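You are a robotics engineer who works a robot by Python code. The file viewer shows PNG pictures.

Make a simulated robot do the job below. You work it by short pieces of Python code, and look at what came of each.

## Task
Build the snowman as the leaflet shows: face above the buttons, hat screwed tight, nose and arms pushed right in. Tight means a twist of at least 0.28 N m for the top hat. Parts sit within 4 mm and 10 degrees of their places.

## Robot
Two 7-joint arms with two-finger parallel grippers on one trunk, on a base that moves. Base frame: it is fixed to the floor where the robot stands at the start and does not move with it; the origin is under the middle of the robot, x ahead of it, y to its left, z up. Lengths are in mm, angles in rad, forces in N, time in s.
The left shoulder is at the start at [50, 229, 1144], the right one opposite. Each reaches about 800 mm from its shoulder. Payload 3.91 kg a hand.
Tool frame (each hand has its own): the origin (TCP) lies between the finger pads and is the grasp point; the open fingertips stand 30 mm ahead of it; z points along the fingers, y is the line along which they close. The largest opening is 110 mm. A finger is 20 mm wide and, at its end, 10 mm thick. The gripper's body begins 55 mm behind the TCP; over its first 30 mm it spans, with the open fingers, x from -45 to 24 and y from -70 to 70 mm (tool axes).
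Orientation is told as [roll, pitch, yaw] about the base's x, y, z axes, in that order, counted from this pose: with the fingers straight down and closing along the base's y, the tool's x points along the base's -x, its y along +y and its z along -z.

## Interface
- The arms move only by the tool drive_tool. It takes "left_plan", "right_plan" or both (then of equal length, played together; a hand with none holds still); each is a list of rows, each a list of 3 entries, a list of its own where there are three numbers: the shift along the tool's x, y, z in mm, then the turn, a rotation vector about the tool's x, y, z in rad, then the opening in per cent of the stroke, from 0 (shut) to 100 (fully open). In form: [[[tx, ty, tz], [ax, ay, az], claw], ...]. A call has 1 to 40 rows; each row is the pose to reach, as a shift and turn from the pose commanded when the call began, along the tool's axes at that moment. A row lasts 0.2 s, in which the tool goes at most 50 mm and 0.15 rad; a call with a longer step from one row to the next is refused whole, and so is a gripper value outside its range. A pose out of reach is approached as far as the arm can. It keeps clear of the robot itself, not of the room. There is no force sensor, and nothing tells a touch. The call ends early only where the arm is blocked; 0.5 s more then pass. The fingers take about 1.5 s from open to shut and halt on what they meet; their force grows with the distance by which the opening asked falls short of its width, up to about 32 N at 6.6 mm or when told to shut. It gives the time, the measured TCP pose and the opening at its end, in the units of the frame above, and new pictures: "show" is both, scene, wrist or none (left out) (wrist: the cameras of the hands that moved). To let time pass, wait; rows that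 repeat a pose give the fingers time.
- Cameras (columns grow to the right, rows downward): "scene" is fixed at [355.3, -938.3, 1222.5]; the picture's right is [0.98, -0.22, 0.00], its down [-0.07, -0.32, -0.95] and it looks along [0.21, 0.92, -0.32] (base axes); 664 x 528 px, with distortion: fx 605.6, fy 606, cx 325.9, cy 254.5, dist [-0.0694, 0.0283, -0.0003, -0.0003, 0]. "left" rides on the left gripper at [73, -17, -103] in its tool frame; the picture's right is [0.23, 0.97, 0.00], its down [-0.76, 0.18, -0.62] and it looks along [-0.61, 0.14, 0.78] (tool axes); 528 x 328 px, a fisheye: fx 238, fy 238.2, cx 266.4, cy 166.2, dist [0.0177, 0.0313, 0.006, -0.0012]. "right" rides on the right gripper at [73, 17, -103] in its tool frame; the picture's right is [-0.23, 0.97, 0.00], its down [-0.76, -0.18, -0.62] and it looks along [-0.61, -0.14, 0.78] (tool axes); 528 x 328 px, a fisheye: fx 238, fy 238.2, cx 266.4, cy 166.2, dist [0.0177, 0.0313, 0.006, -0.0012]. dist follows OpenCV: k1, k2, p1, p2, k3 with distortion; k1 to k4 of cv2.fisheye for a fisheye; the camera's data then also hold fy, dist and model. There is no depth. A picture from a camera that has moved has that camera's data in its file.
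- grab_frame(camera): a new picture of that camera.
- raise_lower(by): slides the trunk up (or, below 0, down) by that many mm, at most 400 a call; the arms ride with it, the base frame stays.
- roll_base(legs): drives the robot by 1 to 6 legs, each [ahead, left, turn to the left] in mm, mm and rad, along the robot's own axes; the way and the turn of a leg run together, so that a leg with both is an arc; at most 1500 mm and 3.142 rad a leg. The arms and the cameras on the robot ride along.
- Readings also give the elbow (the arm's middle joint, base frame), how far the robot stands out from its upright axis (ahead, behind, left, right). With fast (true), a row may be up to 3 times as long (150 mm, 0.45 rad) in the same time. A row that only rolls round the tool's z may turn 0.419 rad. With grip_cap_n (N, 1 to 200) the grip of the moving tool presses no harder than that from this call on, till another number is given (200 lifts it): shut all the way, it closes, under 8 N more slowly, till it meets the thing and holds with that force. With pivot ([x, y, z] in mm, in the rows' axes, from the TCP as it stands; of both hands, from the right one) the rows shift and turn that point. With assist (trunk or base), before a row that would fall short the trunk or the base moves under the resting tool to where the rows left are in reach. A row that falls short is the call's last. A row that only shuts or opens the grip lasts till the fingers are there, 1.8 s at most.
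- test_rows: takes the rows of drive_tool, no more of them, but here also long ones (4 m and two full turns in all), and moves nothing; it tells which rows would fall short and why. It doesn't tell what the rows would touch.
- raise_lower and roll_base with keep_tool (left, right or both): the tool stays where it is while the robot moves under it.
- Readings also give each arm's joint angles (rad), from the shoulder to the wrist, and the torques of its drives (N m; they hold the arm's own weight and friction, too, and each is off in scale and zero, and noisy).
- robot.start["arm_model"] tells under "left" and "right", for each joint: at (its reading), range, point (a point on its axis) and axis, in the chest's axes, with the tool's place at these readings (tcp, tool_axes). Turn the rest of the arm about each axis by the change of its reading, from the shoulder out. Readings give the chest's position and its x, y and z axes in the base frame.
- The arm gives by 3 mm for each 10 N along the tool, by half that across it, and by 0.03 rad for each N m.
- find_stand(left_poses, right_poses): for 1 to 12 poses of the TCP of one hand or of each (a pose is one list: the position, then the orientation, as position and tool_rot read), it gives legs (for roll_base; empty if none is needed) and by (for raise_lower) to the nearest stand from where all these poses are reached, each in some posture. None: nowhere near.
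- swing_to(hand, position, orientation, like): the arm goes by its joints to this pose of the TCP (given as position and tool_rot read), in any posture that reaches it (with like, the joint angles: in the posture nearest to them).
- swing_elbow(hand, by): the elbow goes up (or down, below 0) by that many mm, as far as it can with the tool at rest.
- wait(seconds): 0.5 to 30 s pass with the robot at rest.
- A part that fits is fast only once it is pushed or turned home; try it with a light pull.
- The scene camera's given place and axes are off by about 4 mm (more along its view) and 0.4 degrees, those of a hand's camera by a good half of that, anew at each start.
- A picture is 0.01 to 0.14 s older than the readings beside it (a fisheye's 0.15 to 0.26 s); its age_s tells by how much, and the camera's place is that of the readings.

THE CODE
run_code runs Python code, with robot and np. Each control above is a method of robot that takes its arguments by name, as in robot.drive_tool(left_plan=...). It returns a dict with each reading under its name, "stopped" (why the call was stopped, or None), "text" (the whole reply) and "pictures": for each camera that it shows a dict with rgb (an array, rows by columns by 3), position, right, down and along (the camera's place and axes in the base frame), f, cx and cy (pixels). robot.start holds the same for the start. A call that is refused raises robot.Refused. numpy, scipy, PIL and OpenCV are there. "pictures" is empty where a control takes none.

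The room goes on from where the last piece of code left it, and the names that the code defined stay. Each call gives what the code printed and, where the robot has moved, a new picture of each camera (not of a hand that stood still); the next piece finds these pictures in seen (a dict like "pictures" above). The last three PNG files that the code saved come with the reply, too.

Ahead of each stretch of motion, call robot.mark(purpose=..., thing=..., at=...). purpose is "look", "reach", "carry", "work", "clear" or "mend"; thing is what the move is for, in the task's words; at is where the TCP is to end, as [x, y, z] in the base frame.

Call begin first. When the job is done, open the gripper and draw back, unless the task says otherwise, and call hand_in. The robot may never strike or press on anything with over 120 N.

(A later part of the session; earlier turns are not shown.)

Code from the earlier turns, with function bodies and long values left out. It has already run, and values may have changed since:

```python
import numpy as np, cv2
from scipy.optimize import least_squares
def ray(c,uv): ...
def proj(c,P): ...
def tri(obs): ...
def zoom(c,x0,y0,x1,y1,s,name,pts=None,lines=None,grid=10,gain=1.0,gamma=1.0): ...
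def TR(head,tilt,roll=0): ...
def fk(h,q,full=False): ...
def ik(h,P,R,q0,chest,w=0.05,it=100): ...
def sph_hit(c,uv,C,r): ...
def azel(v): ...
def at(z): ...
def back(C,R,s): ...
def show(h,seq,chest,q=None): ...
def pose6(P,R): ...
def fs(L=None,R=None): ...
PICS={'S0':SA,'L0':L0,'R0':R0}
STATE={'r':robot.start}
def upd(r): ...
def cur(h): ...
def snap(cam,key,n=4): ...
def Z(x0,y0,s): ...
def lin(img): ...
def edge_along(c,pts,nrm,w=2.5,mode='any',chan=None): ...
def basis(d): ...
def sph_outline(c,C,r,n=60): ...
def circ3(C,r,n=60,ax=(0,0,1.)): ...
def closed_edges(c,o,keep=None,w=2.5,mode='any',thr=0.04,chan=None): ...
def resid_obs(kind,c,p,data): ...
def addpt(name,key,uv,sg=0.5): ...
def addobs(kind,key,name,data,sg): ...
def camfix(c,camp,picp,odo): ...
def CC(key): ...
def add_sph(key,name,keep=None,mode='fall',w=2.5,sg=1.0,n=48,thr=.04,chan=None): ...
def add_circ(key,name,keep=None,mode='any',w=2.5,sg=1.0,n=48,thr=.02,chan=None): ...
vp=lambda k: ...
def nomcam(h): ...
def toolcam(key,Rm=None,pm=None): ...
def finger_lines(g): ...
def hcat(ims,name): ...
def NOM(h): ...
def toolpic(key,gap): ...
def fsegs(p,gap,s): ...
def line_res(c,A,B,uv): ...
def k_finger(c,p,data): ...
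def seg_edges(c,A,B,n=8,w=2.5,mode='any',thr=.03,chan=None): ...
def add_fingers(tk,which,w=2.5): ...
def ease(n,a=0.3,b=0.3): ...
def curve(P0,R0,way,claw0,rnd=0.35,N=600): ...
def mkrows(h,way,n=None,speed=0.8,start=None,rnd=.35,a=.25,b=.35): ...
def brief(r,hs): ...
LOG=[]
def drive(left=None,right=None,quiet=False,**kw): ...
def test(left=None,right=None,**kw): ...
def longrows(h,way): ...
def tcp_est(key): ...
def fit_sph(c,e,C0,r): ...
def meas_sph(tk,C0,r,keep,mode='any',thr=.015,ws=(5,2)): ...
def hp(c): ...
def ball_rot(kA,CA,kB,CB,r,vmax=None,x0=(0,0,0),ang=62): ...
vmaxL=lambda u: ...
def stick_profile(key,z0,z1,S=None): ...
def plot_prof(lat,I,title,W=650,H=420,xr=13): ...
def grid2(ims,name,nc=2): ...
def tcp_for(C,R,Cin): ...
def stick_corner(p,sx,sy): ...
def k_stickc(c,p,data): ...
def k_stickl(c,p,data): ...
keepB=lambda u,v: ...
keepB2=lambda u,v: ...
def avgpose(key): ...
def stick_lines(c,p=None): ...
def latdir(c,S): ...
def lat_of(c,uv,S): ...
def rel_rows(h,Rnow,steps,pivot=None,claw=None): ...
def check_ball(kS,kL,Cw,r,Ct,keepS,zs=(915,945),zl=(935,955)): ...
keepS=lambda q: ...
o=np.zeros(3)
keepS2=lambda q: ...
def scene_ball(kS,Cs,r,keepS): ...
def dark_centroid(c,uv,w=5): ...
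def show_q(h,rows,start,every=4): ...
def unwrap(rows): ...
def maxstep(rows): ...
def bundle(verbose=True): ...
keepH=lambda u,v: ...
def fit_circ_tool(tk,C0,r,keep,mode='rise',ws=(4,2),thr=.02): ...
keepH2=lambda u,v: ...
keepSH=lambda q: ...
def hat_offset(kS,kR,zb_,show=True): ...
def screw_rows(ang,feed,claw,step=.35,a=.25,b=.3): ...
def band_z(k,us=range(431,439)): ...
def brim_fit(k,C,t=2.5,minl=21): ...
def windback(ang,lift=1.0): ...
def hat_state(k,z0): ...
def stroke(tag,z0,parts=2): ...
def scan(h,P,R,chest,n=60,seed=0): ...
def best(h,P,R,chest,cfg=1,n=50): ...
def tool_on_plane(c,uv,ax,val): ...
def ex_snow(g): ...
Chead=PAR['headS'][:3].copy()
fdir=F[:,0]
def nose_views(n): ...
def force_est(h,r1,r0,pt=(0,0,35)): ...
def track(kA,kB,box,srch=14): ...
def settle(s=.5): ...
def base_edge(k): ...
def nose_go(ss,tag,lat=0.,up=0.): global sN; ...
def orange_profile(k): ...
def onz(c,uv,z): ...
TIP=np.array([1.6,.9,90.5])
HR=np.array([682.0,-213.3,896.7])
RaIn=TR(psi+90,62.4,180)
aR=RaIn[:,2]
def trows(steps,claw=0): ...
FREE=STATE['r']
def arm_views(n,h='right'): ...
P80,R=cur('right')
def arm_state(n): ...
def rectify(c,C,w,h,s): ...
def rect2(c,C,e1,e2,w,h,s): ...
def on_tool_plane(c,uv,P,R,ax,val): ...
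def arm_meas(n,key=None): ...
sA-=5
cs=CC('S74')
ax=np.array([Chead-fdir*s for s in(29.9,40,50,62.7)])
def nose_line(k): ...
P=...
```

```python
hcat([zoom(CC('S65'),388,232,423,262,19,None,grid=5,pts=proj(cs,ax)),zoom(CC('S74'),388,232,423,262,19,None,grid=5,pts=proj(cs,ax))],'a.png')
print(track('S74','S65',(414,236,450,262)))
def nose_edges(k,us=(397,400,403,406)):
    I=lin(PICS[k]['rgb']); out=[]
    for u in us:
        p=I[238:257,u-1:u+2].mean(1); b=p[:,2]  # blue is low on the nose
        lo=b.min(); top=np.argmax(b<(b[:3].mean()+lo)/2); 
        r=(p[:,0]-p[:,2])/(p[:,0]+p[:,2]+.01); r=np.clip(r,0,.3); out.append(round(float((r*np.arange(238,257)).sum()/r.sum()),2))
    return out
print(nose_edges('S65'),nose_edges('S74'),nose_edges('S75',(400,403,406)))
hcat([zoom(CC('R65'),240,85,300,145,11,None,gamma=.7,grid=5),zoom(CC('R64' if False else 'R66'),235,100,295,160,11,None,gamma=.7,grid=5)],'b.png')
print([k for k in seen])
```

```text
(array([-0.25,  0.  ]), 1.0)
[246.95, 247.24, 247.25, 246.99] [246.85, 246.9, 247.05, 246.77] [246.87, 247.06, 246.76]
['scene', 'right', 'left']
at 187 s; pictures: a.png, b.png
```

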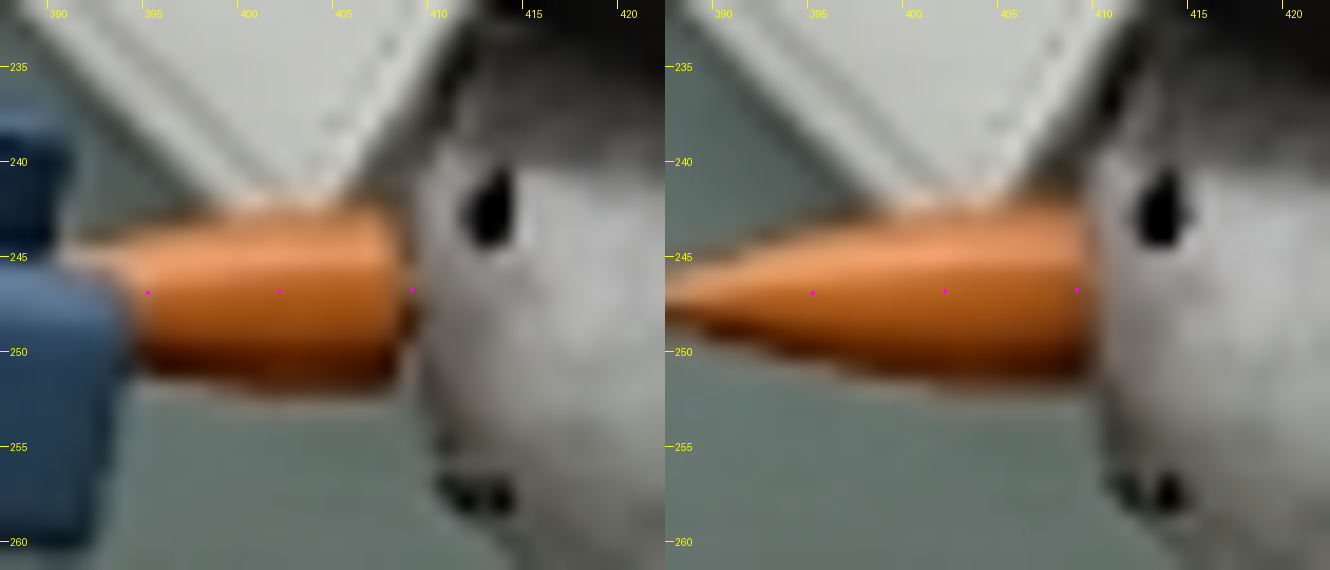

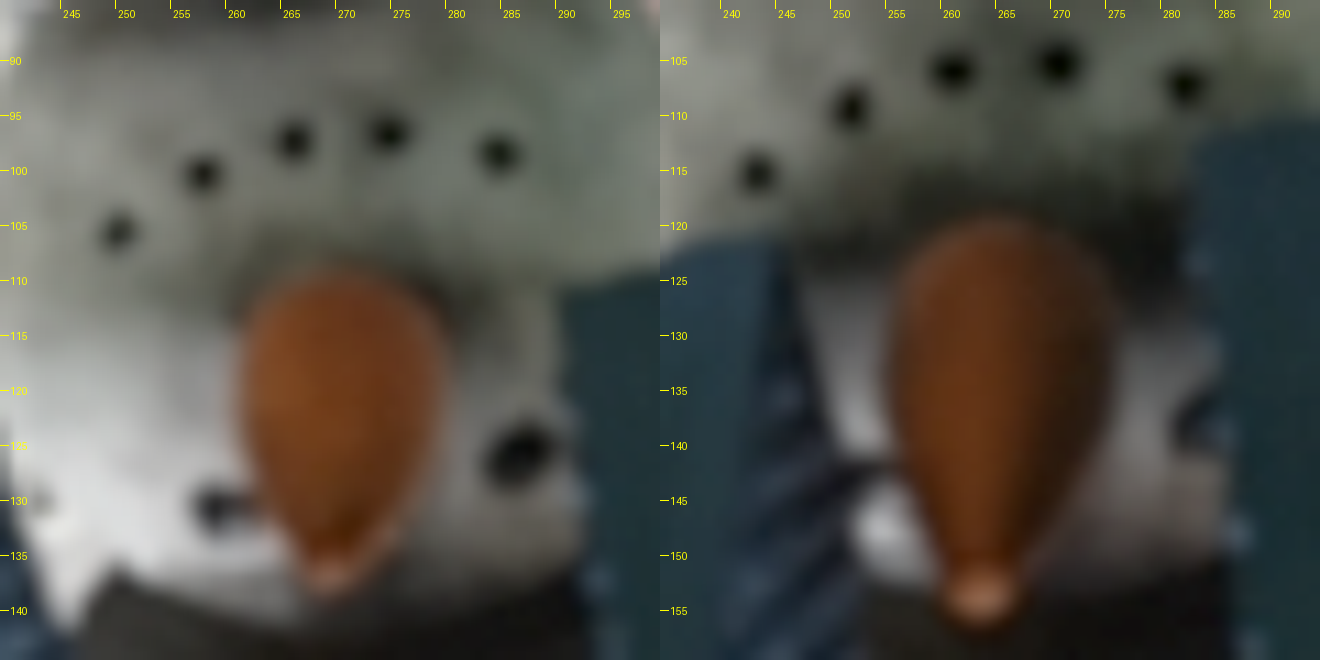

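```python
P,R=cur('right'); print(R.T@aR)
robot.mark(purpose='mend',thing='arm',at=[float(x) for x in P-aR*28])
drive(right=rel_rows('right',R,[(o,o,0)]+[(-aR*s,o,0) for s in(2,8,16,24,28)]),quiet=True,grip_cap_n=200)
settle(); FREE=STATE['r']; P93,R=cur('right')
print(FREE['right_finger_gap'],P93,FREE['right_tool_rot'])
arm_views(93)
```

```text
[ 0.044 -0.002  0.999]
4.2 [ 662.6 -293.1  946.4] [0.007, 1.045, -1.765]
at 189 s; pictures: scene, right, a.png
```

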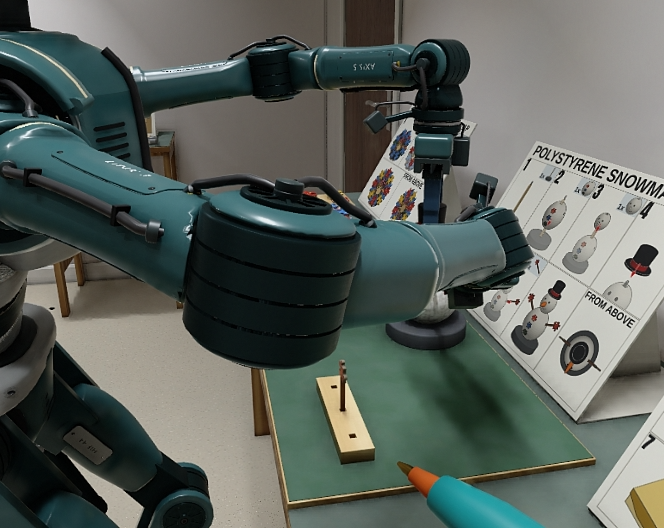

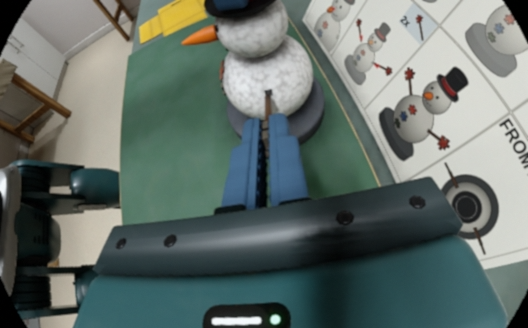

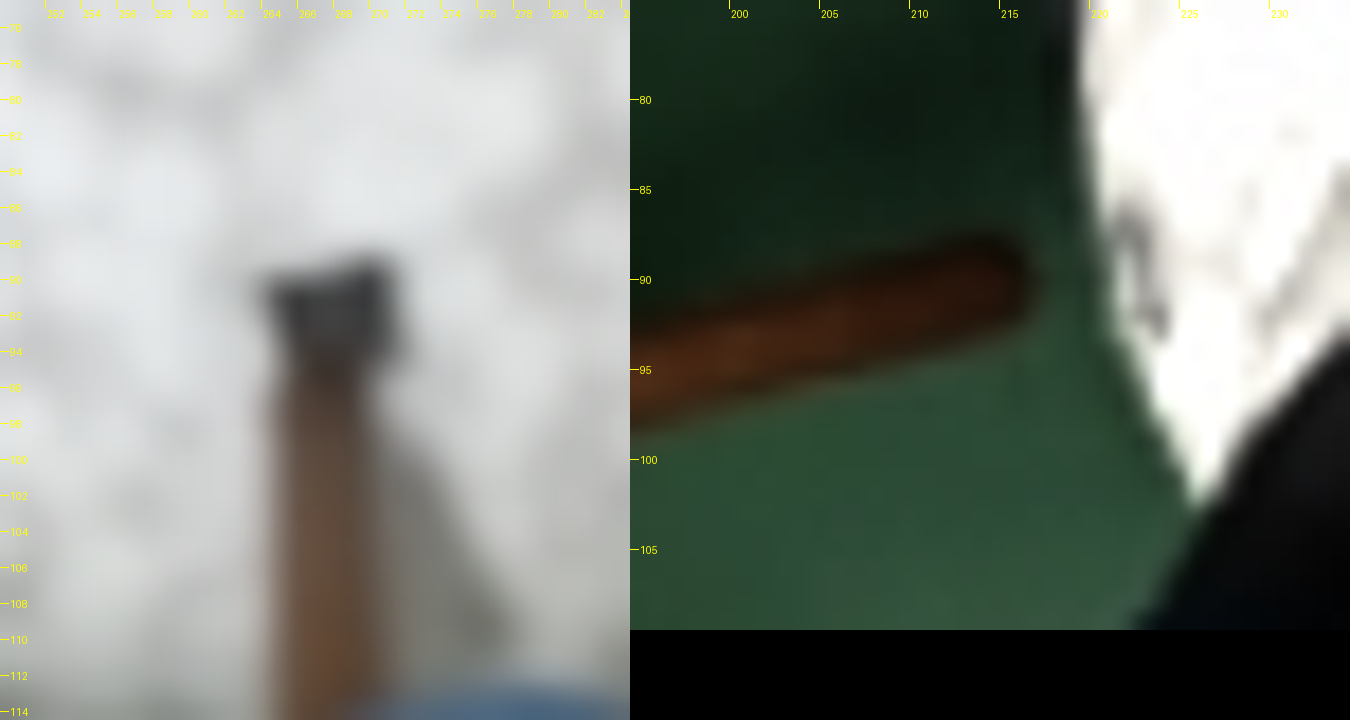

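```python
snap('left','L93',n=8); snap('right','R93',n=6); cl=CC('L93'); cr=CC('R93'); P,R_=avgpose('R93')
hcat([zoom(cl,130,80,230,125,8,None,grid=5,gamma=.8),zoom(cr,250,85,285,145,12,None,grid=5,gamma=.5)],'a.png')
hcat([zoom(CC('L79'),130,80,230,125,8,None,grid=5,gamma=.8),zoom(CC('R79'),250,85,285,145,12,None,grid=5,gamma=.5)],'b.png')
print(track('L88b','L93',(168,97,194,111),srch=34),track('L88b','L79',(168,97,194,111),srch=34))
```

```text
(array([-34.   ,   9.875]), 0.92) (array([-32.125,   8.5  ]), 0.96)
at 189 s; pictures: a.png, b.png
```

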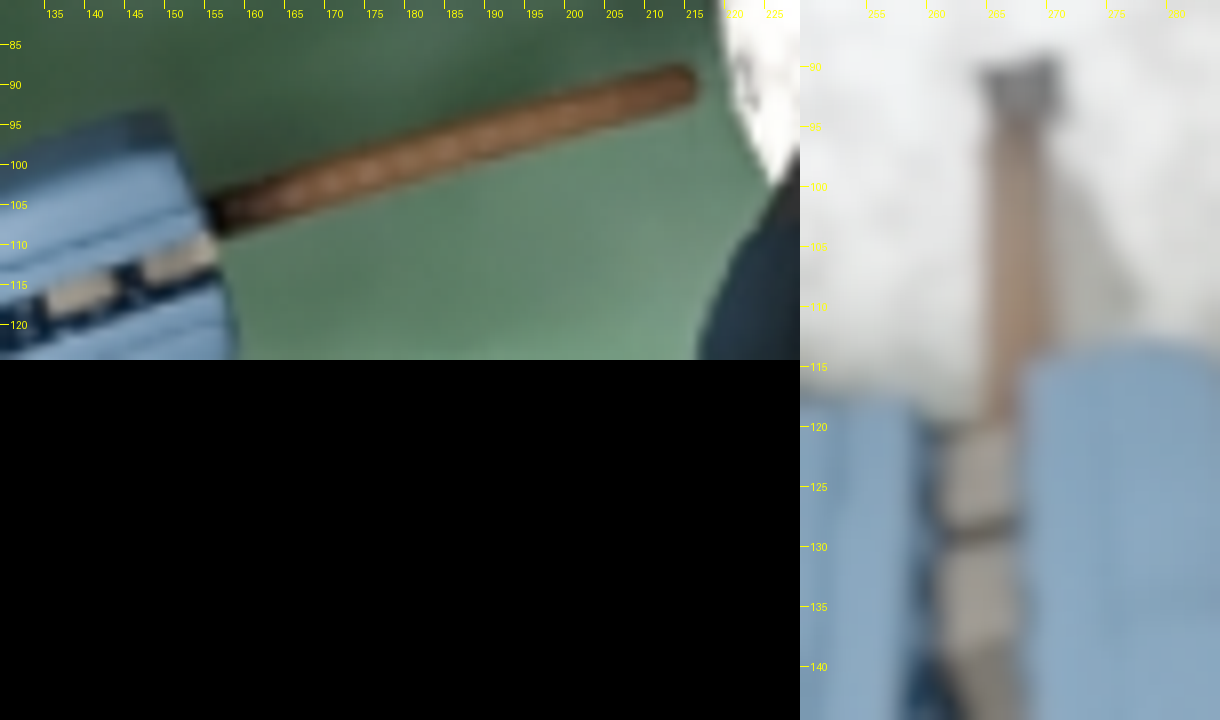

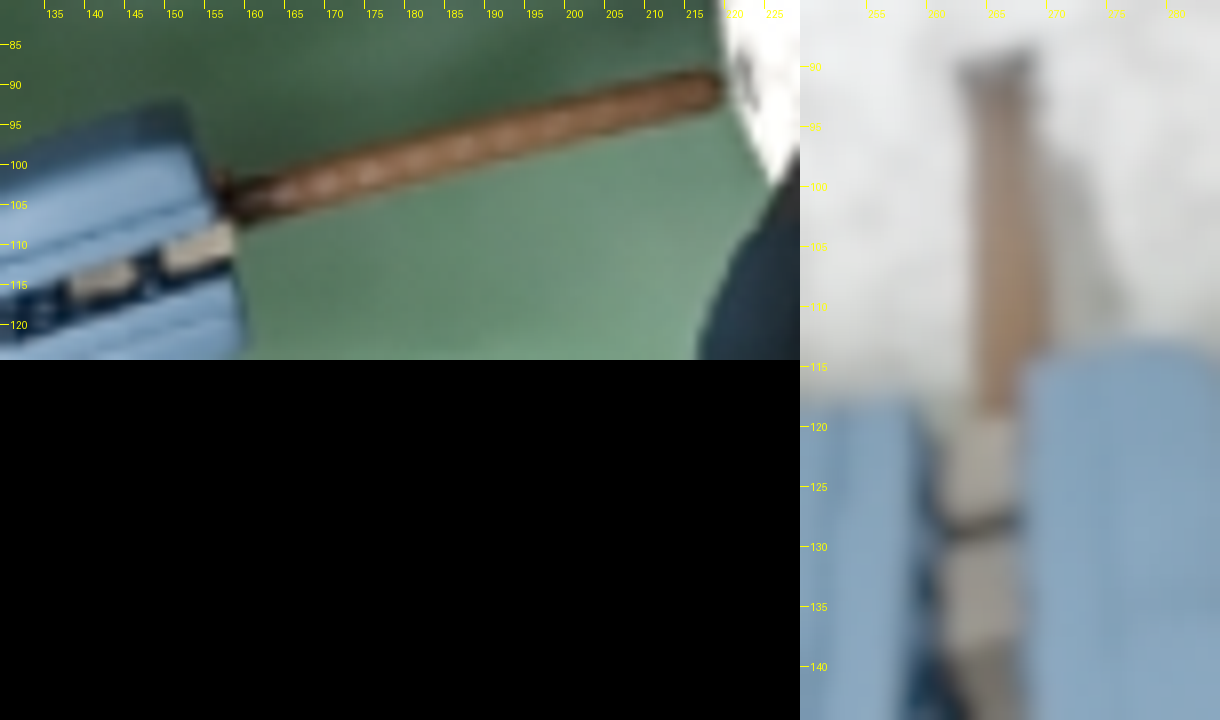

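```python
def stick_geo(kr,kl,tipR,tipL,nR,nL,hR,hL):
    cr=CC(kr); cl=CC(kl); P,R_=avgpose(kr)
    T=tri([(cr,tipR),(cl,tipL)])[0]; N=tri([(cr,nR),(cl,nL)])[0]; H=tri([(cr,hR),(cl,hL)])[0]
    Cp=N-R_[:,0]*9.6; d=(Cp-T); L=np.linalg.norm(d); d/=L
    print('tip',R_.T@(T-P),'notch',R_.T@(N-P),'hole',R_.T@(H-P),'len',round(L,1),'az,el',np.degrees(np.arctan2(d[1],d[0])).round(1),np.degrees(np.arcsin(d[2])).round(1),'hole-tip',R_.T@(H-T))
    return T,H,d
T93,H93,d93=stick_geo('R93','L93',(267.4,96.0),(216.7,89.9),(264,128.9),(145.5,114.4),(268.1,92.05),(222.9,89.5))
stick_geo('R79','L79',(266.6,93.2),(220.2,90.3),(264,128.5),(148.2,112.6),(266.3,91.55),(222.9,89.5))
# the body's centre from its outline in both cameras
cr=CC('R93'); cl=CC('L93'); Cb=np.array([690.3,-172.5,875.])
for w in(4,2):
    oR=sph_outline(cr,Cb,47.3,120); oL=sph_outline(cl,Cb,47.3,120); m=oR.mean(0)
    eR=closed_edges(cr,oR,lambda u,v:(v>m[1]-22)and abs(u-267)>26 and not(u<235 and v<100),w,'any',.02); eL=closed_edges(cl,oL,lambda u,v:45<v<84 and abs(u-265)>25,w,'any',.02)
    def res(C):
        out=[]
        for c,e in((cr,eR),(cl,eL)):
            v=C-c['position']; D=np.linalg.norm(v); out+=list((np.arccos(ray(c,e)@v/D)-np.arcsin(47.3/D))*D)
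        return out
    Cb=least_squares(res,Cb,loss='soft_l1',f_scale=.5).x
d=H93-Cb; print(Cb,np.linalg.norm(d),np.degrees(np.arctan2(d[1],d[0])),np.degrees(np.arcsin(d[2]/np.linalg.norm(d))),len(eR),len(eL),np.std(res(Cb)))
hcat([zoom(cr,210,20,325,135,6,None,pts=eR,lines=[sph_outline(cr,Cb,47.3,120)]),zoom(cl,205,20,325,130,6,None,pts=eL,lines=[sph_outline(cl,Cb,47.3,120)])],'a.png')
```

```text
tip [-0.37   0.209 87.746] notch [ 7.085 -0.123 18.926] hole [ 0.815  1.067 93.503] len 68.9 az,el -101.8 28.3 hole-tip [1.185 0.858 5.757]
tip [ 2.154 -0.412 88.13 ] notch [ 7.171 -0.759 18.973] hole [ 2.671 -0.627 90.736] len 69.3 az,el -101.9 23.7 hole-tip [ 0.517 -0.214  2.606]
[ 688.291 -173.124  878.911] 45.771202209693605 -101.04699004097671 26.83333089399476 36 35 0.5904140286590154
at 189 s; pictures: a.png
```

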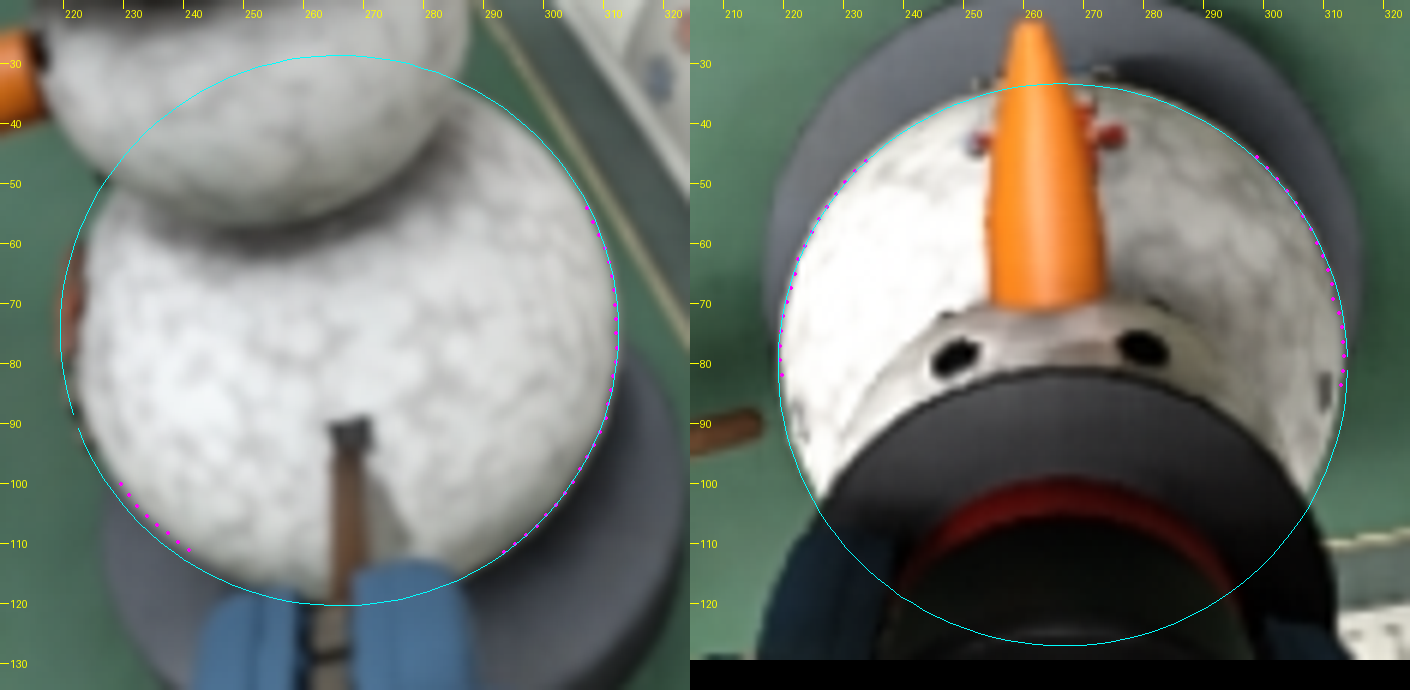

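```python
P,R=cur('right'); TIP=np.array([-.8,.6,90.])
robot.mark(purpose='work',thing='arm',at=[float(x) for x in P+aR*33])
cor=R@[.85,.75,0]
rows=rel_rows('right',R,[(cor*a+aR*s,R[:,1]*.010*a,0) for a,s in((.6,1),(1,3),(1,6),(1,9))],pivot=TIP)
drive(right=rows,quiet=True); sA=9
def arm_state(n):
    snap('right',f'R{n}');snap('left',f'L{n}')
    f=R.T@force_est('right',STATE['r'],FREE,pt=TIP)
    print(n,'cmd',sA,'read',np.round(R.T@(cur('right')[0]-P93),1),'force',np.round(f,1),'body in L',track('L80',f'L{n}',(270,30,320,100)),STATE['r']['left_position'],STATE['r']['right_finger_gap'])
    return f
f=arm_state(94)
if abs(f[2])<3.5:
    drive(right=rel_rows('right',R,[(aR*s,o,0) for s in(2.5,7,12,17,21,23.5)]),quiet=True); sA+=23.5
    f=arm_state(95); arm_meas(95); n=95
else: n=94
hcat([zoom(PICS[f'L{n}'],160,75,235,125,10,None,grid=5,gamma=.8),zoom(PICS[f'R{n}'],250,85,285,145,12,None,grid=5,gamma=.5)],'a.png')
```

```text
94 cmd 9 read [-0.4  1.7 10.2] force [ 0.3 -0.2  0.7] body in L (array([0., 0.]), 1.0) [688.5, -172.7, 1006.8] 4.2
95 cmd 32.5 read [ 0.1  2.  32.3] force [-0.2  0.4  0.8] body in L (array([0., 0.]), 1.0) [688.5, -172.7, 1006.8] 4.2
plate shift [-0.5   1.25] 0.96 hole [-0.7   -1.355 61.274] notch [ 6.7   -0.488 17.896] stand-out 43.4
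at 192 s; pictures: scene, right, a.png
```

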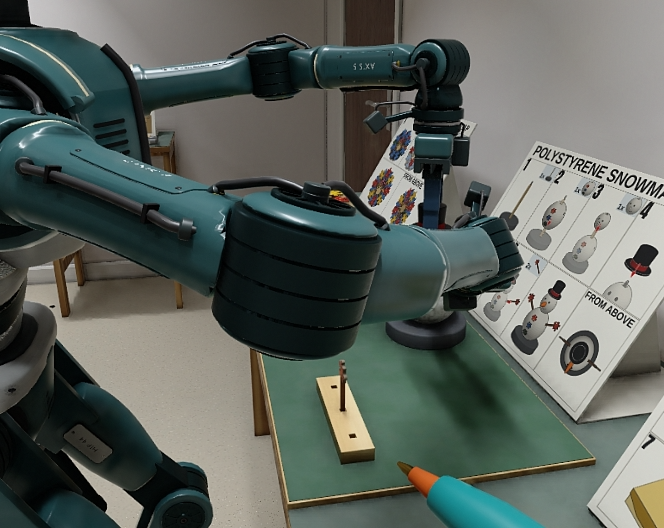

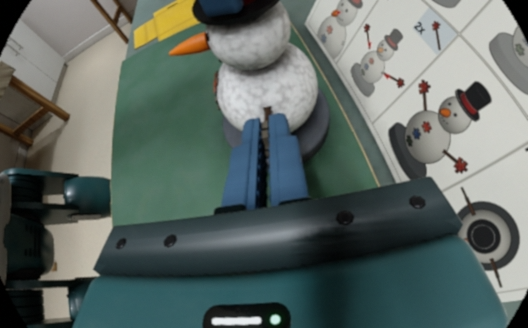

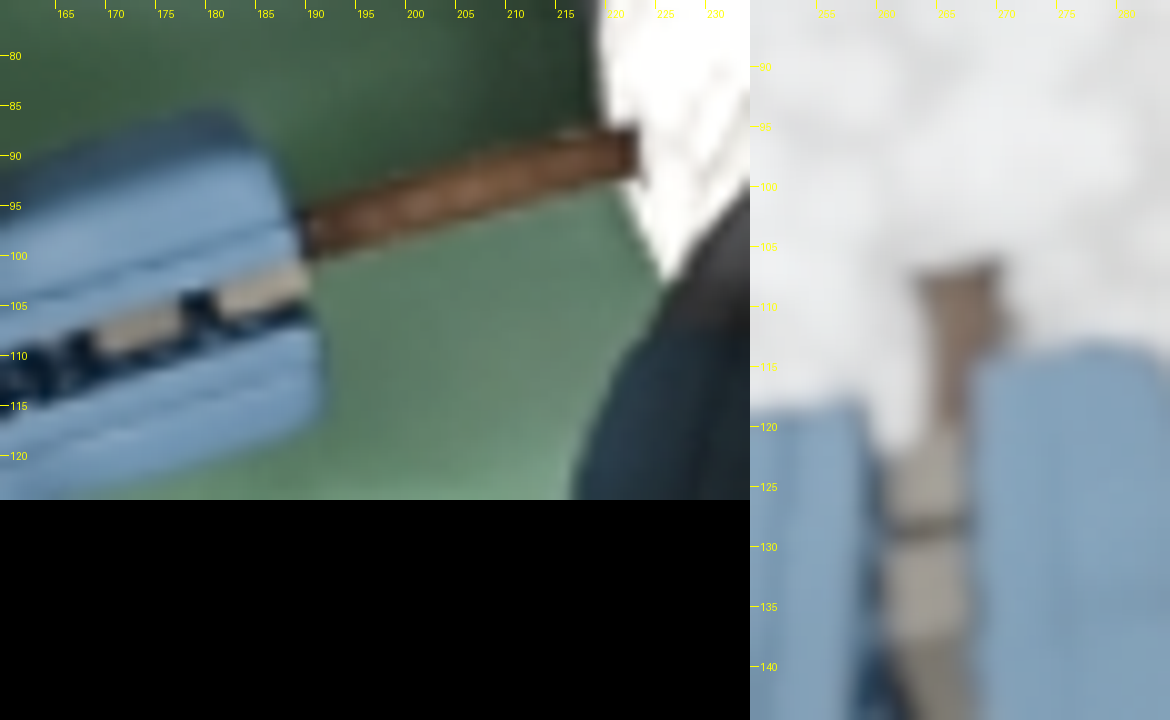

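```python
for n,s,l in((96,2.2,-.4),(97,2.5,0),(98,3,0),(99,3,0)):
    drive(right=rel_rows('right',R,[(aR*s*a+R[:,1]*l,o,0) for a in(.5,1)]),quiet=True); sA+=s
    f=arm_state(n); arm_meas(n)
    if f[2]>19: break
```

```text
96 cmd 34.7 read [ 2.1  2.8 33.8] force [0.3 0.5 4.4] body in L (array([0., 0.]), 1.0) [688.5, -172.7, 1006.8] 4.2
plate shift [1.375 0.625] 0.96 hole [-0.7   -1.885 60.129] notch [ 6.7   -1.146 18.566] stand-out 41.6
97 cmd 37.2 read [ 2.5  2.8 33.9] force [1.2 1.  8.3] body in L (array([0., 0.]), 1.0) [688.5, -172.7, 1006.8] 4.2
plate shift [2.25  0.125] 0.95 hole [-0.7   -2.322 59.928] notch [ 6.7   -1.79  19.293] stand-out 40.6
98 cmd 40.2 read [ 0.6  2.2 33.3] force [ 0.1  1.2 15.5] body in L (array([0., 0.]), 1.0) [688.6, -172.6, 1006.7] 4.2
plate shift [2.5  0.75] 0.95 hole [-0.7   -2.274 60.539] notch [ 6.7   -0.984 19.809] stand-out 40.7
99 cmd 43.2 read [ 1.8  2.6 35.1] force [ 0.6  1.  17.8] body in L (array([0.   , 0.125]), 1.0) [689.6, -172.0, 1007.4] 4.6
plate shift [2.25 1.  ] 0.93 hole [-0.7   -1.957 61.242] notch [ 6.7   -0.421 20.075] stand-out 41.2
at 195 s; pictures: scene
```

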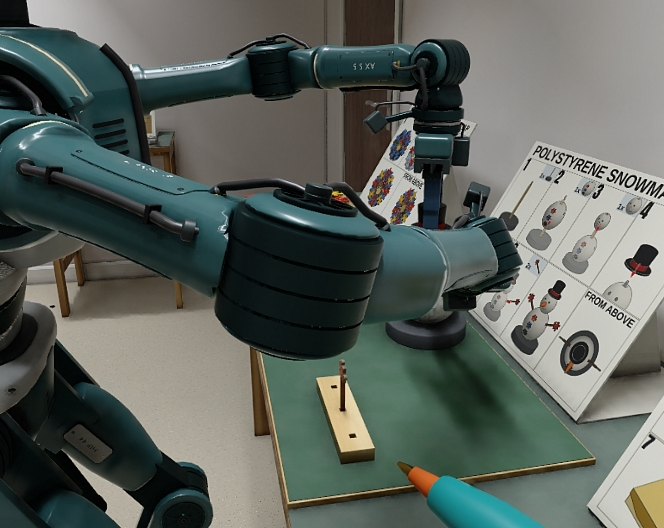

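```python
P,_=cur('right')
robot.mark(purpose='work',thing='arm',at=[float(x) for x in P-aR*3])
drive(right=rel_rows('right',R,[(-aR*s-R[:,1]*.3*s/5.5,o,0) for s in(2.5,4.5,5.5)]),quiet=True); sA-=5.5
f=arm_state(100); arm_meas(100)
drive(right=rel_rows('right',R,[(-aR*s,o,0) for s in(.2,.4)]),quiet=True,grip_cap_n=1); sA-=.4
f=arm_state(101); arm_meas(101)
hcat([zoom(PICS[k],165,80,230,122,7,None,grid=5,gamma=.8) for k in('L91','L98','L101')],'a.png')
```

```text
100 cmd 37.7 read [ 1.7  2.5 35.1] force [ 0.6 -0.1  7.1] body in L (array([0., 0.]), 1.0) [689.6, -171.9, 1007.5] 4.5
plate shift [1.75  0.625] 0.84 hole [-0.7   -1.419 61.969] notch [ 6.7   -0.279 20.331] stand-out 41.6
101 cmd 37.300000000000004 read [ 2.1  1.  37.6] force [ 0.3 -0.4  3.5] body in L (array([0., 0.]), 1.0) [689.6, -171.9, 1007.5] 5.6
plate shift [1.625 0.   ] 0.83 hole [-0.7   -0.553 59.536] notch [ 6.7   -0.153 18.056] stand-out 41.5
at 196 s; pictures: scene, a.png
```

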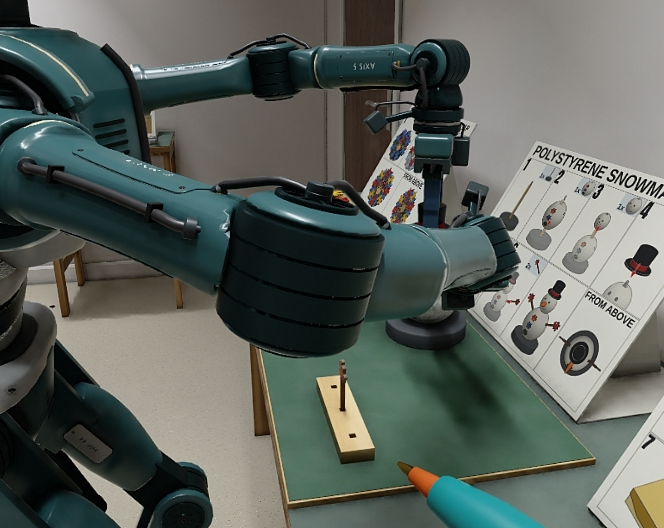

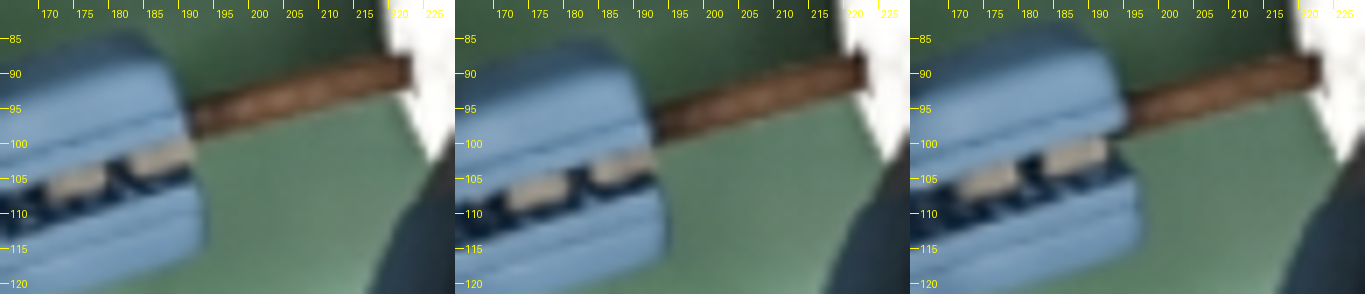

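```python
def edge_u(k,v0,v1,u0,u1):
    I=lin(PICS[k]['rgb']).mean(2)[v0:v1,u0:u1]; out=[]
    for p in I:
        t=(p.min()+p.max())/2; i=np.argmax(p>t); out.append(u0+i-1+(t-p[i-1])/(p[i]-p[i-1]))
    return round(float(np.mean(out)),2)
for n in('88b',89,90,91,92,95,96,97,98,99,100,101):
    k=f'L{n}'; print(k,edge_u(k,68,82,214,224),track('L91',k,(248,36,280,50),srch=4)[0],track('L91',k,(300,70,318,95),srch=4)[0],'plate',track('L91',k,(170,102,186,107),srch=6))
hcat([zoom(PICS[k],166,94,200,112,10,None,grid=5,gamma=.8) for k in('L89','L90','L91','L96')],'a.png')
hcat([zoom(PICS[k],166,94,200,112,10,None,grid=5,gamma=.8) for k in('L97','L98','L100','L101')],'b.png')
```

```text
L88b 219.83 [0. 0.] [0. 0.] plate (array([-1.125,  0.25 ]), 0.98)
L89 219.8 [0. 0.] [0. 0.] plate (array([0.25 , 0.375]), 0.98)
L90 219.81 [0. 0.] [0. 0.] plate (array([0.25, 0.5 ]), 0.98)
L91 219.83 [0. 0.] [0. 0.] plate (array([0., 0.]), 1.0)
L92 219.82 [0. 0.] [0. 0.] plate (array([-4.25 ,  0.125]), 0.97)
L95 219.84 [0. 0.] [ 0.    -0.125] plate (array([-2.125,  1.625]), 0.98)
L96 219.82 [ 0.    -0.125] [ 0.    -0.125] plate (array([0., 1.]), 0.99)
L97 219.82 [0. 0.] [0. 0.] plate (array([0.625, 0.5  ]), 0.98)
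L98 219.81 [0. 0.] [0. 0.] plate (array([0.875, 1.125]), 0.99)
L99 219.81 [0. 0.] [0. 0.] plate (array([0.625, 1.25 ]), 0.98)
L100 219.78 [0. 0.] [ 0.    -0.125] plate (array([0.25 , 0.875]), 0.97)
L101 219.79 [0. 0.] [ 0.    -0.125] plate (array([ 0.25, -0.25]), 0.97)
at 196 s; pictures: a.png, b.png
```

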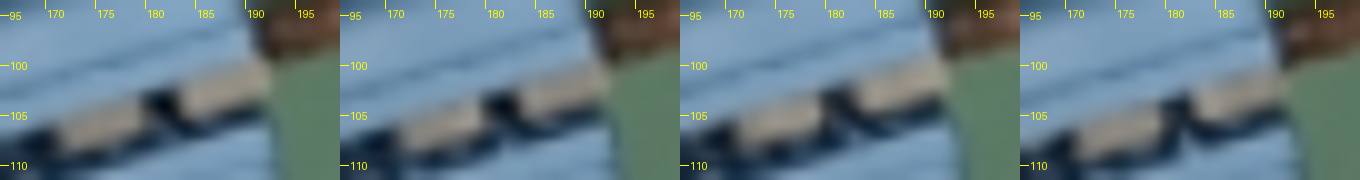

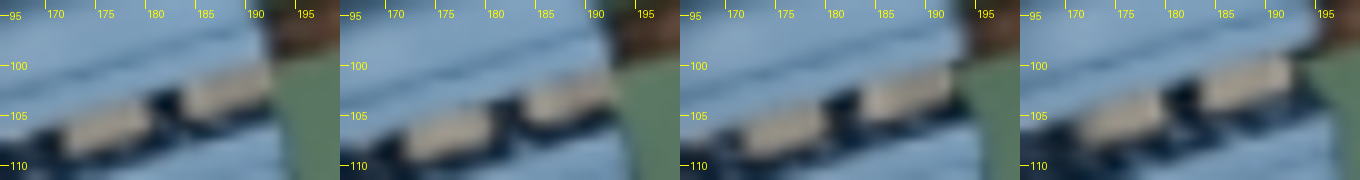

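```python
for n in(102,103,104):
    drive(right=rel_rows('right',R,[(-aR*s,o,0) for s in(.8,1.6)]),quiet=True); sA-=1.6
    f=arm_state(n); tp=track('L101',f'L{n}',(170,101,186,106),srch=6); tf=track('L101',f'L{n}',(160,82,196,96),srch=8); print('   plate',tp,'finger',tf)
    if tf[0][0]<-1.8 or tp[0][0]<-1: break
hcat([zoom(PICS[k],166,90,204,114,9,None,grid=5,gamma=.8) for k in ['L101']+[f'L{i}' for i in range(102,n+1)]],'a.png')
```

```text
102 cmd 35.7 read [ 3.4  0.9 36.5] force [ 0.3 -0.4 -0.1] body in L (array([-0.125,  0.   ]), 1.0) [689.6, -172.0, 1007.5] 5.6
   plate (array([-0.125, -0.25 ]), 0.99) finger (array([ 0.5, -0.5]), 1.0)
103 cmd 34.1 read [ 2.1  0.6 34.1] force [ 0.1 -0.6 -0.7] body in L (array([0., 0.]), 1.0) [689.6, -172.0, 1007.5] 5.6
   plate (array([-1.875,  0.125]), 0.98) finger (array([-1.5,  0. ]), 1.0)
at 198 s; pictures: scene, a.png
```

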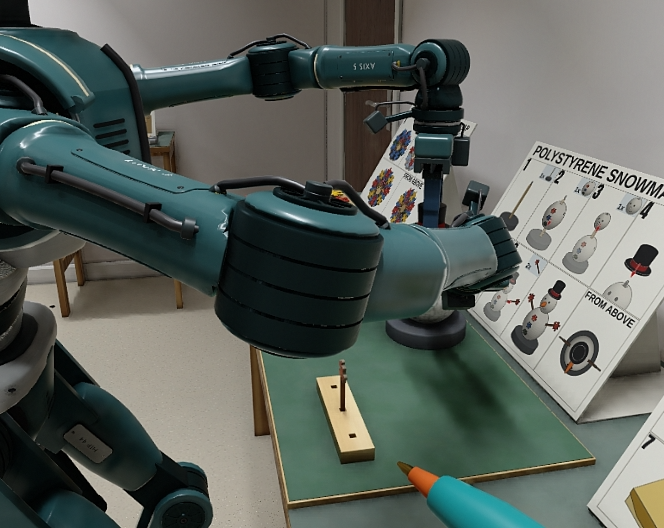

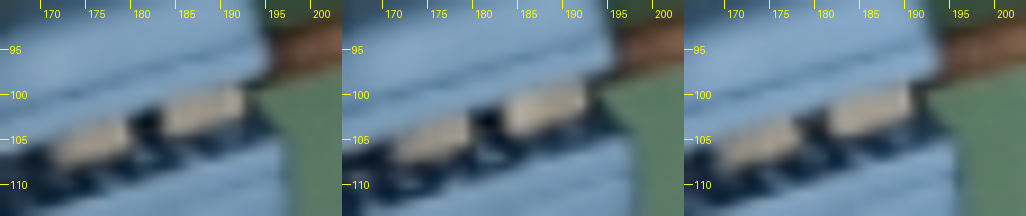

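```python
ua=np.array([.965,-.262]); ul=np.array([.262,.965])
def prof_lat(k,s0,s1):
    "mean profile across the fingers, between s0 and s1 along the stick from the notch of L91"
    I=PICS[k]['rgb'].astype(np.float32); S,Lr=np.meshgrid(np.arange(s0,s1,.5),np.arange(-20,16,.1))
    uv=np.array([181.5,103.8])+S[...,None]*ua+Lr[...,None]*ul
    return cv2.remap(I,uv[...,0].astype(np.float32),uv[...,1].astype(np.float32),cv2.INTER_CUBIC).mean(1),Lr[:,0]
def cross(p,x,a,b):
    m=(x>=a)&(x<=b); q=p[m]; g=np.abs(np.gradient(q)); g=np.clip(g-.4*g.max(),0,None); return float((g*x[m]).sum()/g.sum())
for n in('88b',89,90,91,92,95,96,97,98,99,100,101,102,103):
    k=f'L{n}'; p,x=prof_lat(k,-12,0); b=p[:,2]-p[:,1]
    up=cross(p[:,2],x,-15.5,-10.5); lo=cross(b,x,10,15.9)
    t=track('L91',k,(170,102,186,107),srch=6)[0]
    # the stick at its middle
    p2,x2=prof_lat(k,18,30); m=np.clip(p2[:,0]-p2[:,1]+10,0,None)*(np.abs(x2+3)<6); st=(m*x2).sum()/m.sum()
    print(k,'finger edges',round(up,2),round(lo,2),'middle',round((up+lo)/2,2),'| plate along',round(t@ua,2),'across',round(t@ul,2),'| stick across',round(st,2))
```

```text
L88b finger edges -13.55 14.71 middle 0.58 | plate along -1.15 across -0.05 | stick across -3.8
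L89 finger edges -13.13 15.07 middle 0.97 | plate along 0.14 across 0.43 | stick across -3.56
L90 finger edges -12.89 15.17 middle 1.14 | plate along 0.11 across 0.55 | stick across -3.56
L91 finger edges -13.57 15.08 middle 0.76 | plate along 0.0 across 0.0 | stick across -3.77
L92 finger edges -14.46 14.91 middle 0.23 | plate along -4.13 across -0.99 | stick across -4.15
L95 finger edges -12.67 15.36 middle 1.35 | plate along -2.48 across 1.01 | stick across -3.46
L96 finger edges -12.54 15.3 middle 1.38 | plate along -0.26 across 0.96 | stick across -3.43
L97 finger edges -12.75 15.22 middle 1.23 | plate along 0.47 across 0.65 | stick across -3.52
L98 finger edges -12.13 15.44 middle 1.65 | plate along 0.55 across 1.31 | stick across -3.04
L99 finger edges -12.11 15.42 middle 1.66 | plate along 0.28 across 1.37 | stick across -2.94
L100 finger edges -12.64 15.3 middle 1.33 | plate along 0.01 across 0.91 | stick across -3.23
L101 finger edges -13.79 15.29 middle 0.75 | plate along 0.31 across -0.18 | stick across -3.75
L102 finger edges -14.06 15.2 middle 0.57 | plate along 0.28 across -0.57 | stick across -3.93
L103 finger edges -14.23 15.24 middle 0.51 | plate along -1.41 across -0.51 | stick across -3.97
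at 198 s; pictures: none, as the robot has not moved
```

```python
P,_=cur('right')
robot.mark(purpose='mend',thing='arm',at=[float(x) for x in P])
drive(right=rel_rows('right',R,[(o,o,15)]),quiet=True,grip_cap_n=200)
settle()
snap('left','L105',n=10); snap('right','R105',n=10); print(STATE['r']['right_finger_gap'],STATE['r']['right_position'],STATE['r']['right_tool_rot'])
hcat([zoom(PICS['L105'],160,80,230,122,10,None,grid=5,gamma=.8),zoom(PICS['R105'],250,98,285,172,12,None,grid=5,gamma=.6)],'a.png')
hcat([zoom(PICS['L103'],160,80,230,122,10,None,grid=5,gamma=.8),zoom(PICS['R103'],250,98,285,172,12,None,grid=5,gamma=.6)],'b.png')
```

```text
16.6 [669.1, -264.1, 931.4] [0.005, 1.051, -1.764]
at 199 s; pictures: scene, right, a.png, b.png
```

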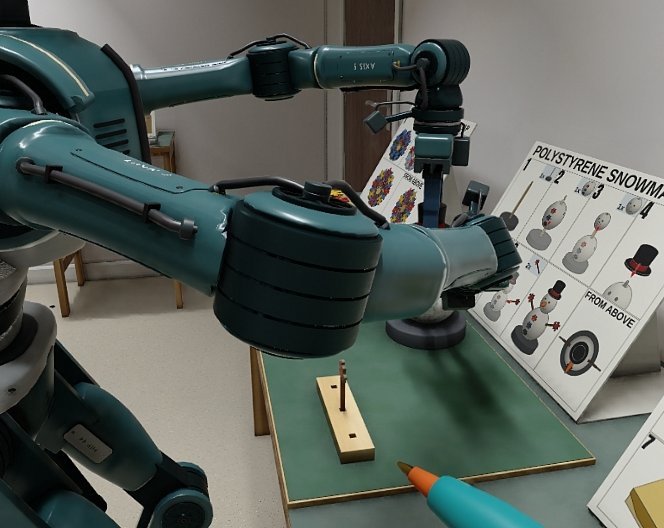

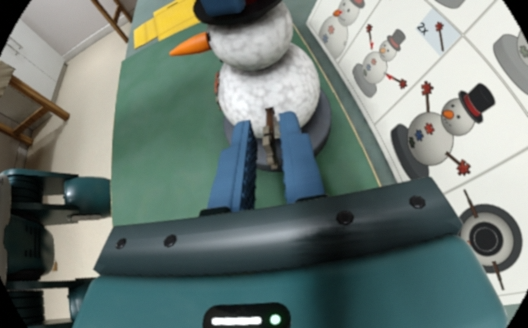

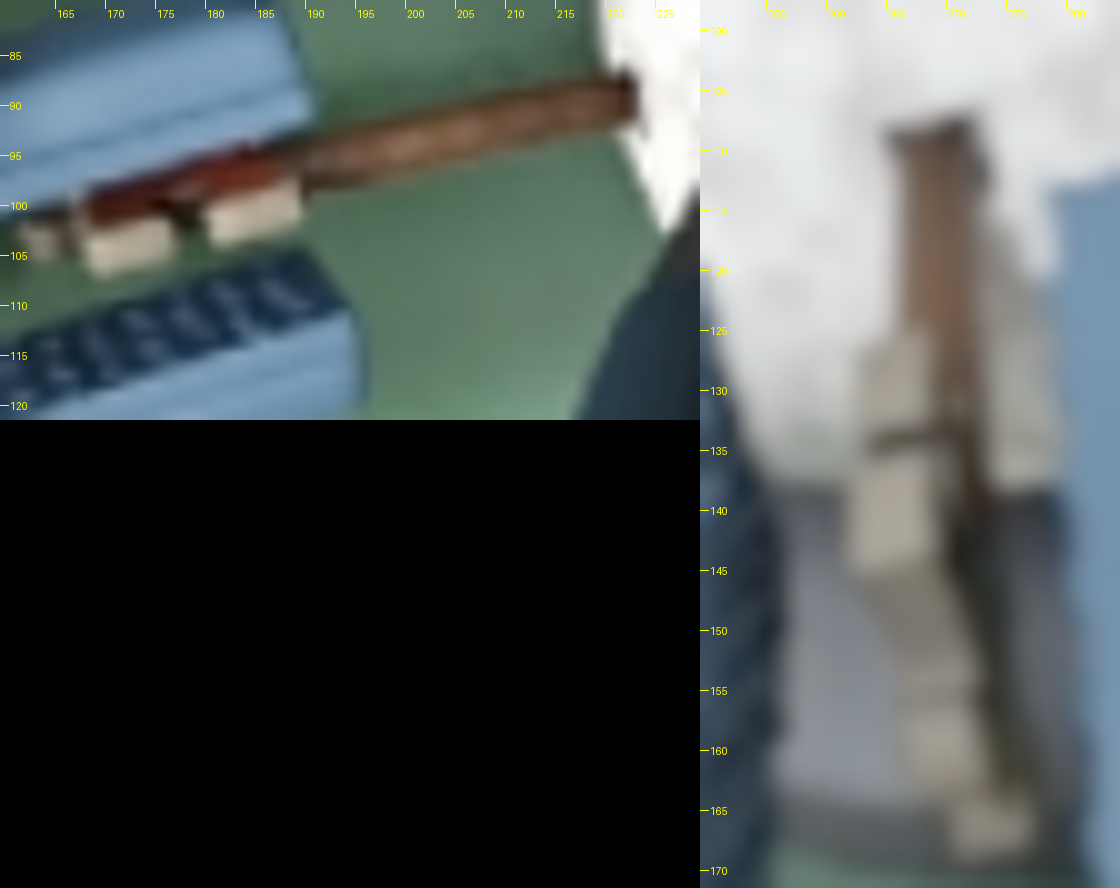

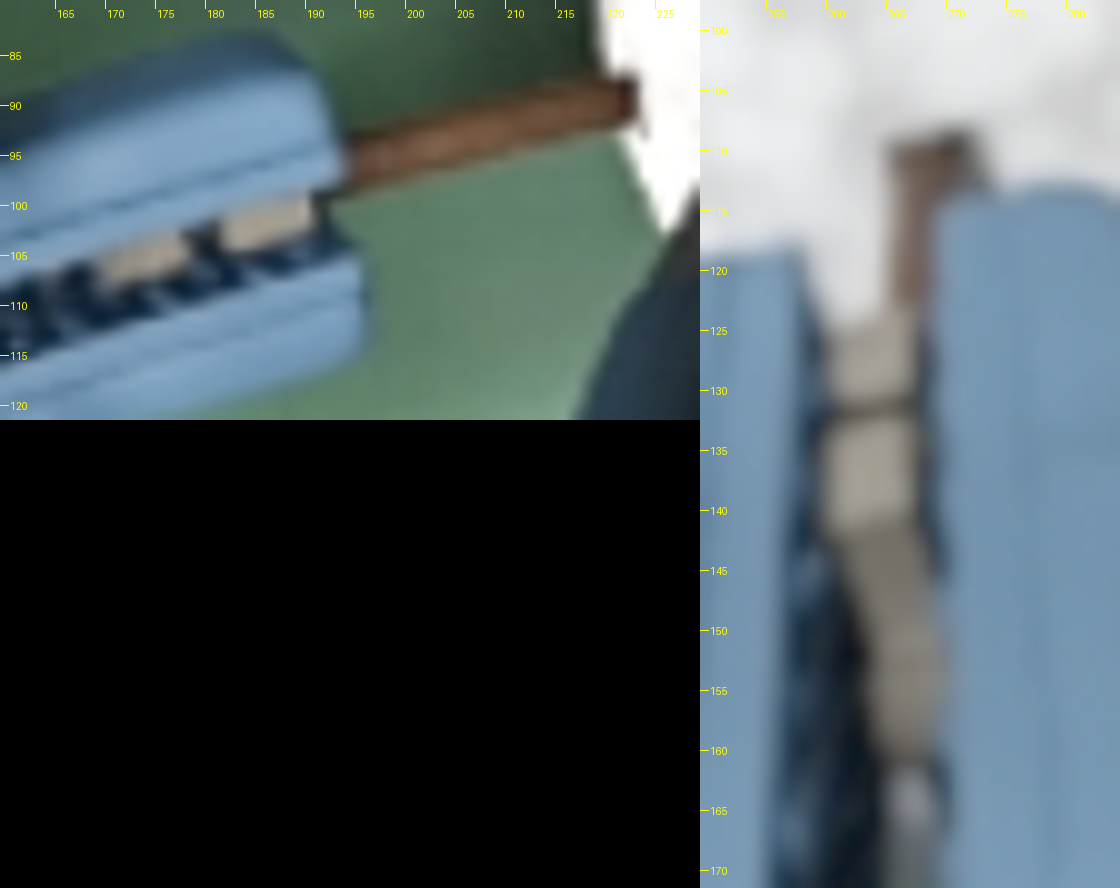

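```python
def notch_v(k,u0,v0):
    g=lin(PICS[k]['rgb']).mean(2); p=g[v0-4:v0+5,u0-1:u0+2].mean(1); m=np.clip(np.sort(p)[4]-p,0,None); return float((m*np.arange(v0-4,v0+5)).sum()/m.sum())
def hole_top(k,u0,v0):
    g=lin(PICS[k]['rgb']).mean(2); p=g[v0-5:v0+4,u0-1:u0+2].mean(1); t=(p[:2].mean()+p.min())/2; i=np.argmax(p<t); return v0-5+i-1+(p[i-1]-t)/(p[i-1]-p[i])
def sag(n,nu,nv,hu,hv,s=None):
    c=CC(f'R{n}'); nv=notch_v(f'R{n}',nu,nv); hv=hole_top(f'R{n}',hu,hv)
    if s is None: s=41.5-track('L91',f'L{n}',(170,102,186,107),srch=6)[0]@ua/1.2
    Rf=RaIn; dh=Rf.T@ray(c,(hu,hv)); dn=Rf.T@ray(c,(nu,nv)); D=np.linalg.norm(HR-c['position'])
    cam=np.array([3.,0,0])-dh*D; N=cam+dn*(-s-cam[2])/dn[2]
    print(n,'notch v',round(nv,2),'hole top v',round(hv,2),'stand-out',round(s,1),'notch height over the hole axis',round(N[0],2),'side',round(N[1],2)); return N
for n,a in(('88b',(264,128,266,106)),(89,(264,128,266,106)),(90,(264,128,266,106)),(91,(264,128,266,106)),(92,(264,128,268,105)),(95,(264,129,267,107)),(96,(264,129,267,108)),(97,(264,129,267,108)),(98,(264,129,266,108)),(99,(264,130,266,109)),(100,(264,130,267,109)),(101,(264,132,268,110)),(102,(264,132,268,110)),(103,(264,132,268,109)),(105,(266,134,269,108))):
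    try: sag(n,*a)
    except Exception as e: print(n,e)
hcat([zoom(PICS[f'R{n}'],256,100,280,146,7,None,grid=5,gamma=.6) for n in(90,91,92,96,97,98,100,101)],'a.png')
```

```text
88b notch v 128.16 hole top v 105.33 stand-out 42.5 notch height over the hole axis 6.81 side -0.66
89 notch v 128.65 hole top v 105.67 stand-out 41.4 notch height over the hole axis 8.36 side -0.74
90 notch v 128.79 hole top v 105.32 stand-out 41.4 notch height over the hole axis 8.01 side -0.78
91 notch v 129.29 hole top v 105.68 stand-out 41.5 notch height over the hole axis 8.3 side -0.63
92 notch v 129.27 hole top v 104.15 stand-out 44.9 notch height over the hole axis 8.74 side -2.13
95 notch v 128.71 hole top v 106.31 stand-out 43.6 notch height over the hole axis 9.85 side -0.96
96 notch v 128.83 hole top v 106.65 stand-out 41.7 notch height over the hole axis 9.13 side -1.1
97 notch v 128.93 hole top v 107.18 stand-out 41.1 notch height over the hole axis 9.24 side -1.09
98 notch v 128.77 hole top v 107.57 stand-out 41.0 notch height over the hole axis 9.39 side -0.36
99 notch v 129.34 hole top v 107.4 stand-out 41.3 notch height over the hole axis 9.33 side -0.46
100 notch v 130.29 hole top v 107.43 stand-out 41.5 notch height over the hole axis 8.91 side -1.19
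101 notch v 131.32 hole top v 109.16 stand-out 41.2 notch height over the hole axis 10.07 side -1.68
102 notch v 131.89 hole top v 109.2 stand-out 41.3 notch height over the hole axis 9.6 side -1.76
103 notch v 131.69 hole top v 108.52 stand-out 42.7 notch height over the hole axis 9.8 side -1.73
105 notch v 134.29 hole top v 107.21 stand-out 43.6 notch height over the hole axis 7.42 side -1.79
at 199 s; pictures: a.png
```

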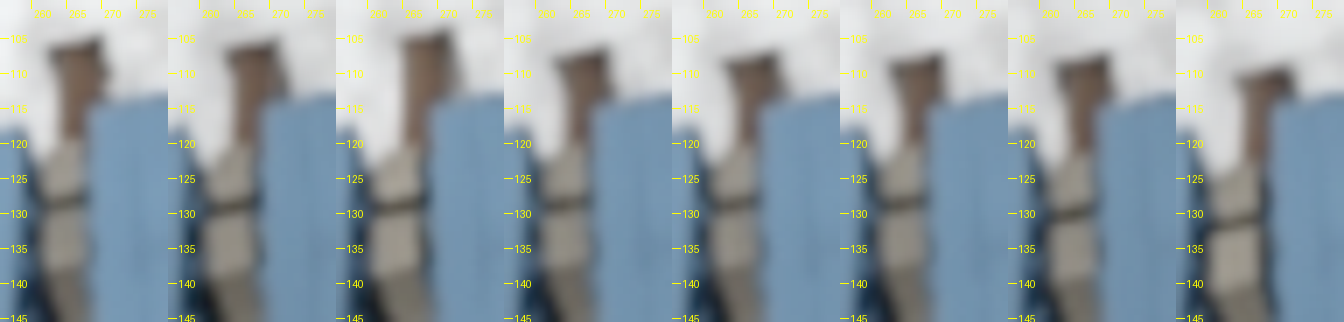

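```python
ct=CC(toolpic('R105',16.6))
for uv,z in[((263.7,131.7),16.5),((266.3,134.3),16.5),((262.9,141.5),7),((265.5,144.5),7),((267,164),1.5),((273.8,166),2.5)]: print(uv,tool_on_plane(ct,uv,2,z))
print(track('R103','R105',(225,70,255,105)),track('R103','R105',(385,95,440,160)),track('R103','R105',(180,30,215,60)))
print(np.round(R.T@(cur('right')[0]-P93),1))
hcat([zoom(ct,235,100,305,180,9,None,grid=5,gamma=.6,lines=[proj(ct,L) for L in finger_lines(16.6)]),zoom(PICS['L105'],150,70,230,135,9,None,grid=5,gamma=.8)],'a.png')
```

```text
(263.7, 131.7) [ 6.603 -0.744 16.5  ]
(266.3, 134.3) [ 4.573  0.31  16.5  ]
(262.9, 141.5) [ 6.088 -1.264  7.   ]
(265.5, 144.5) [ 3.879 -0.34   7.   ]
(267, 164) [-5.241 -1.647  1.5  ]
(273.8, 166) [-8.25   1.563  2.5  ]
(array([ 0.5 , -1.25]), 1.0) (array([-0.5  , -1.125]), 1.0) (array([ 0.625, -1.   ]), 1.0)
[ 1.9  0.5 33.2]
at 199 s; pictures: a.png
```

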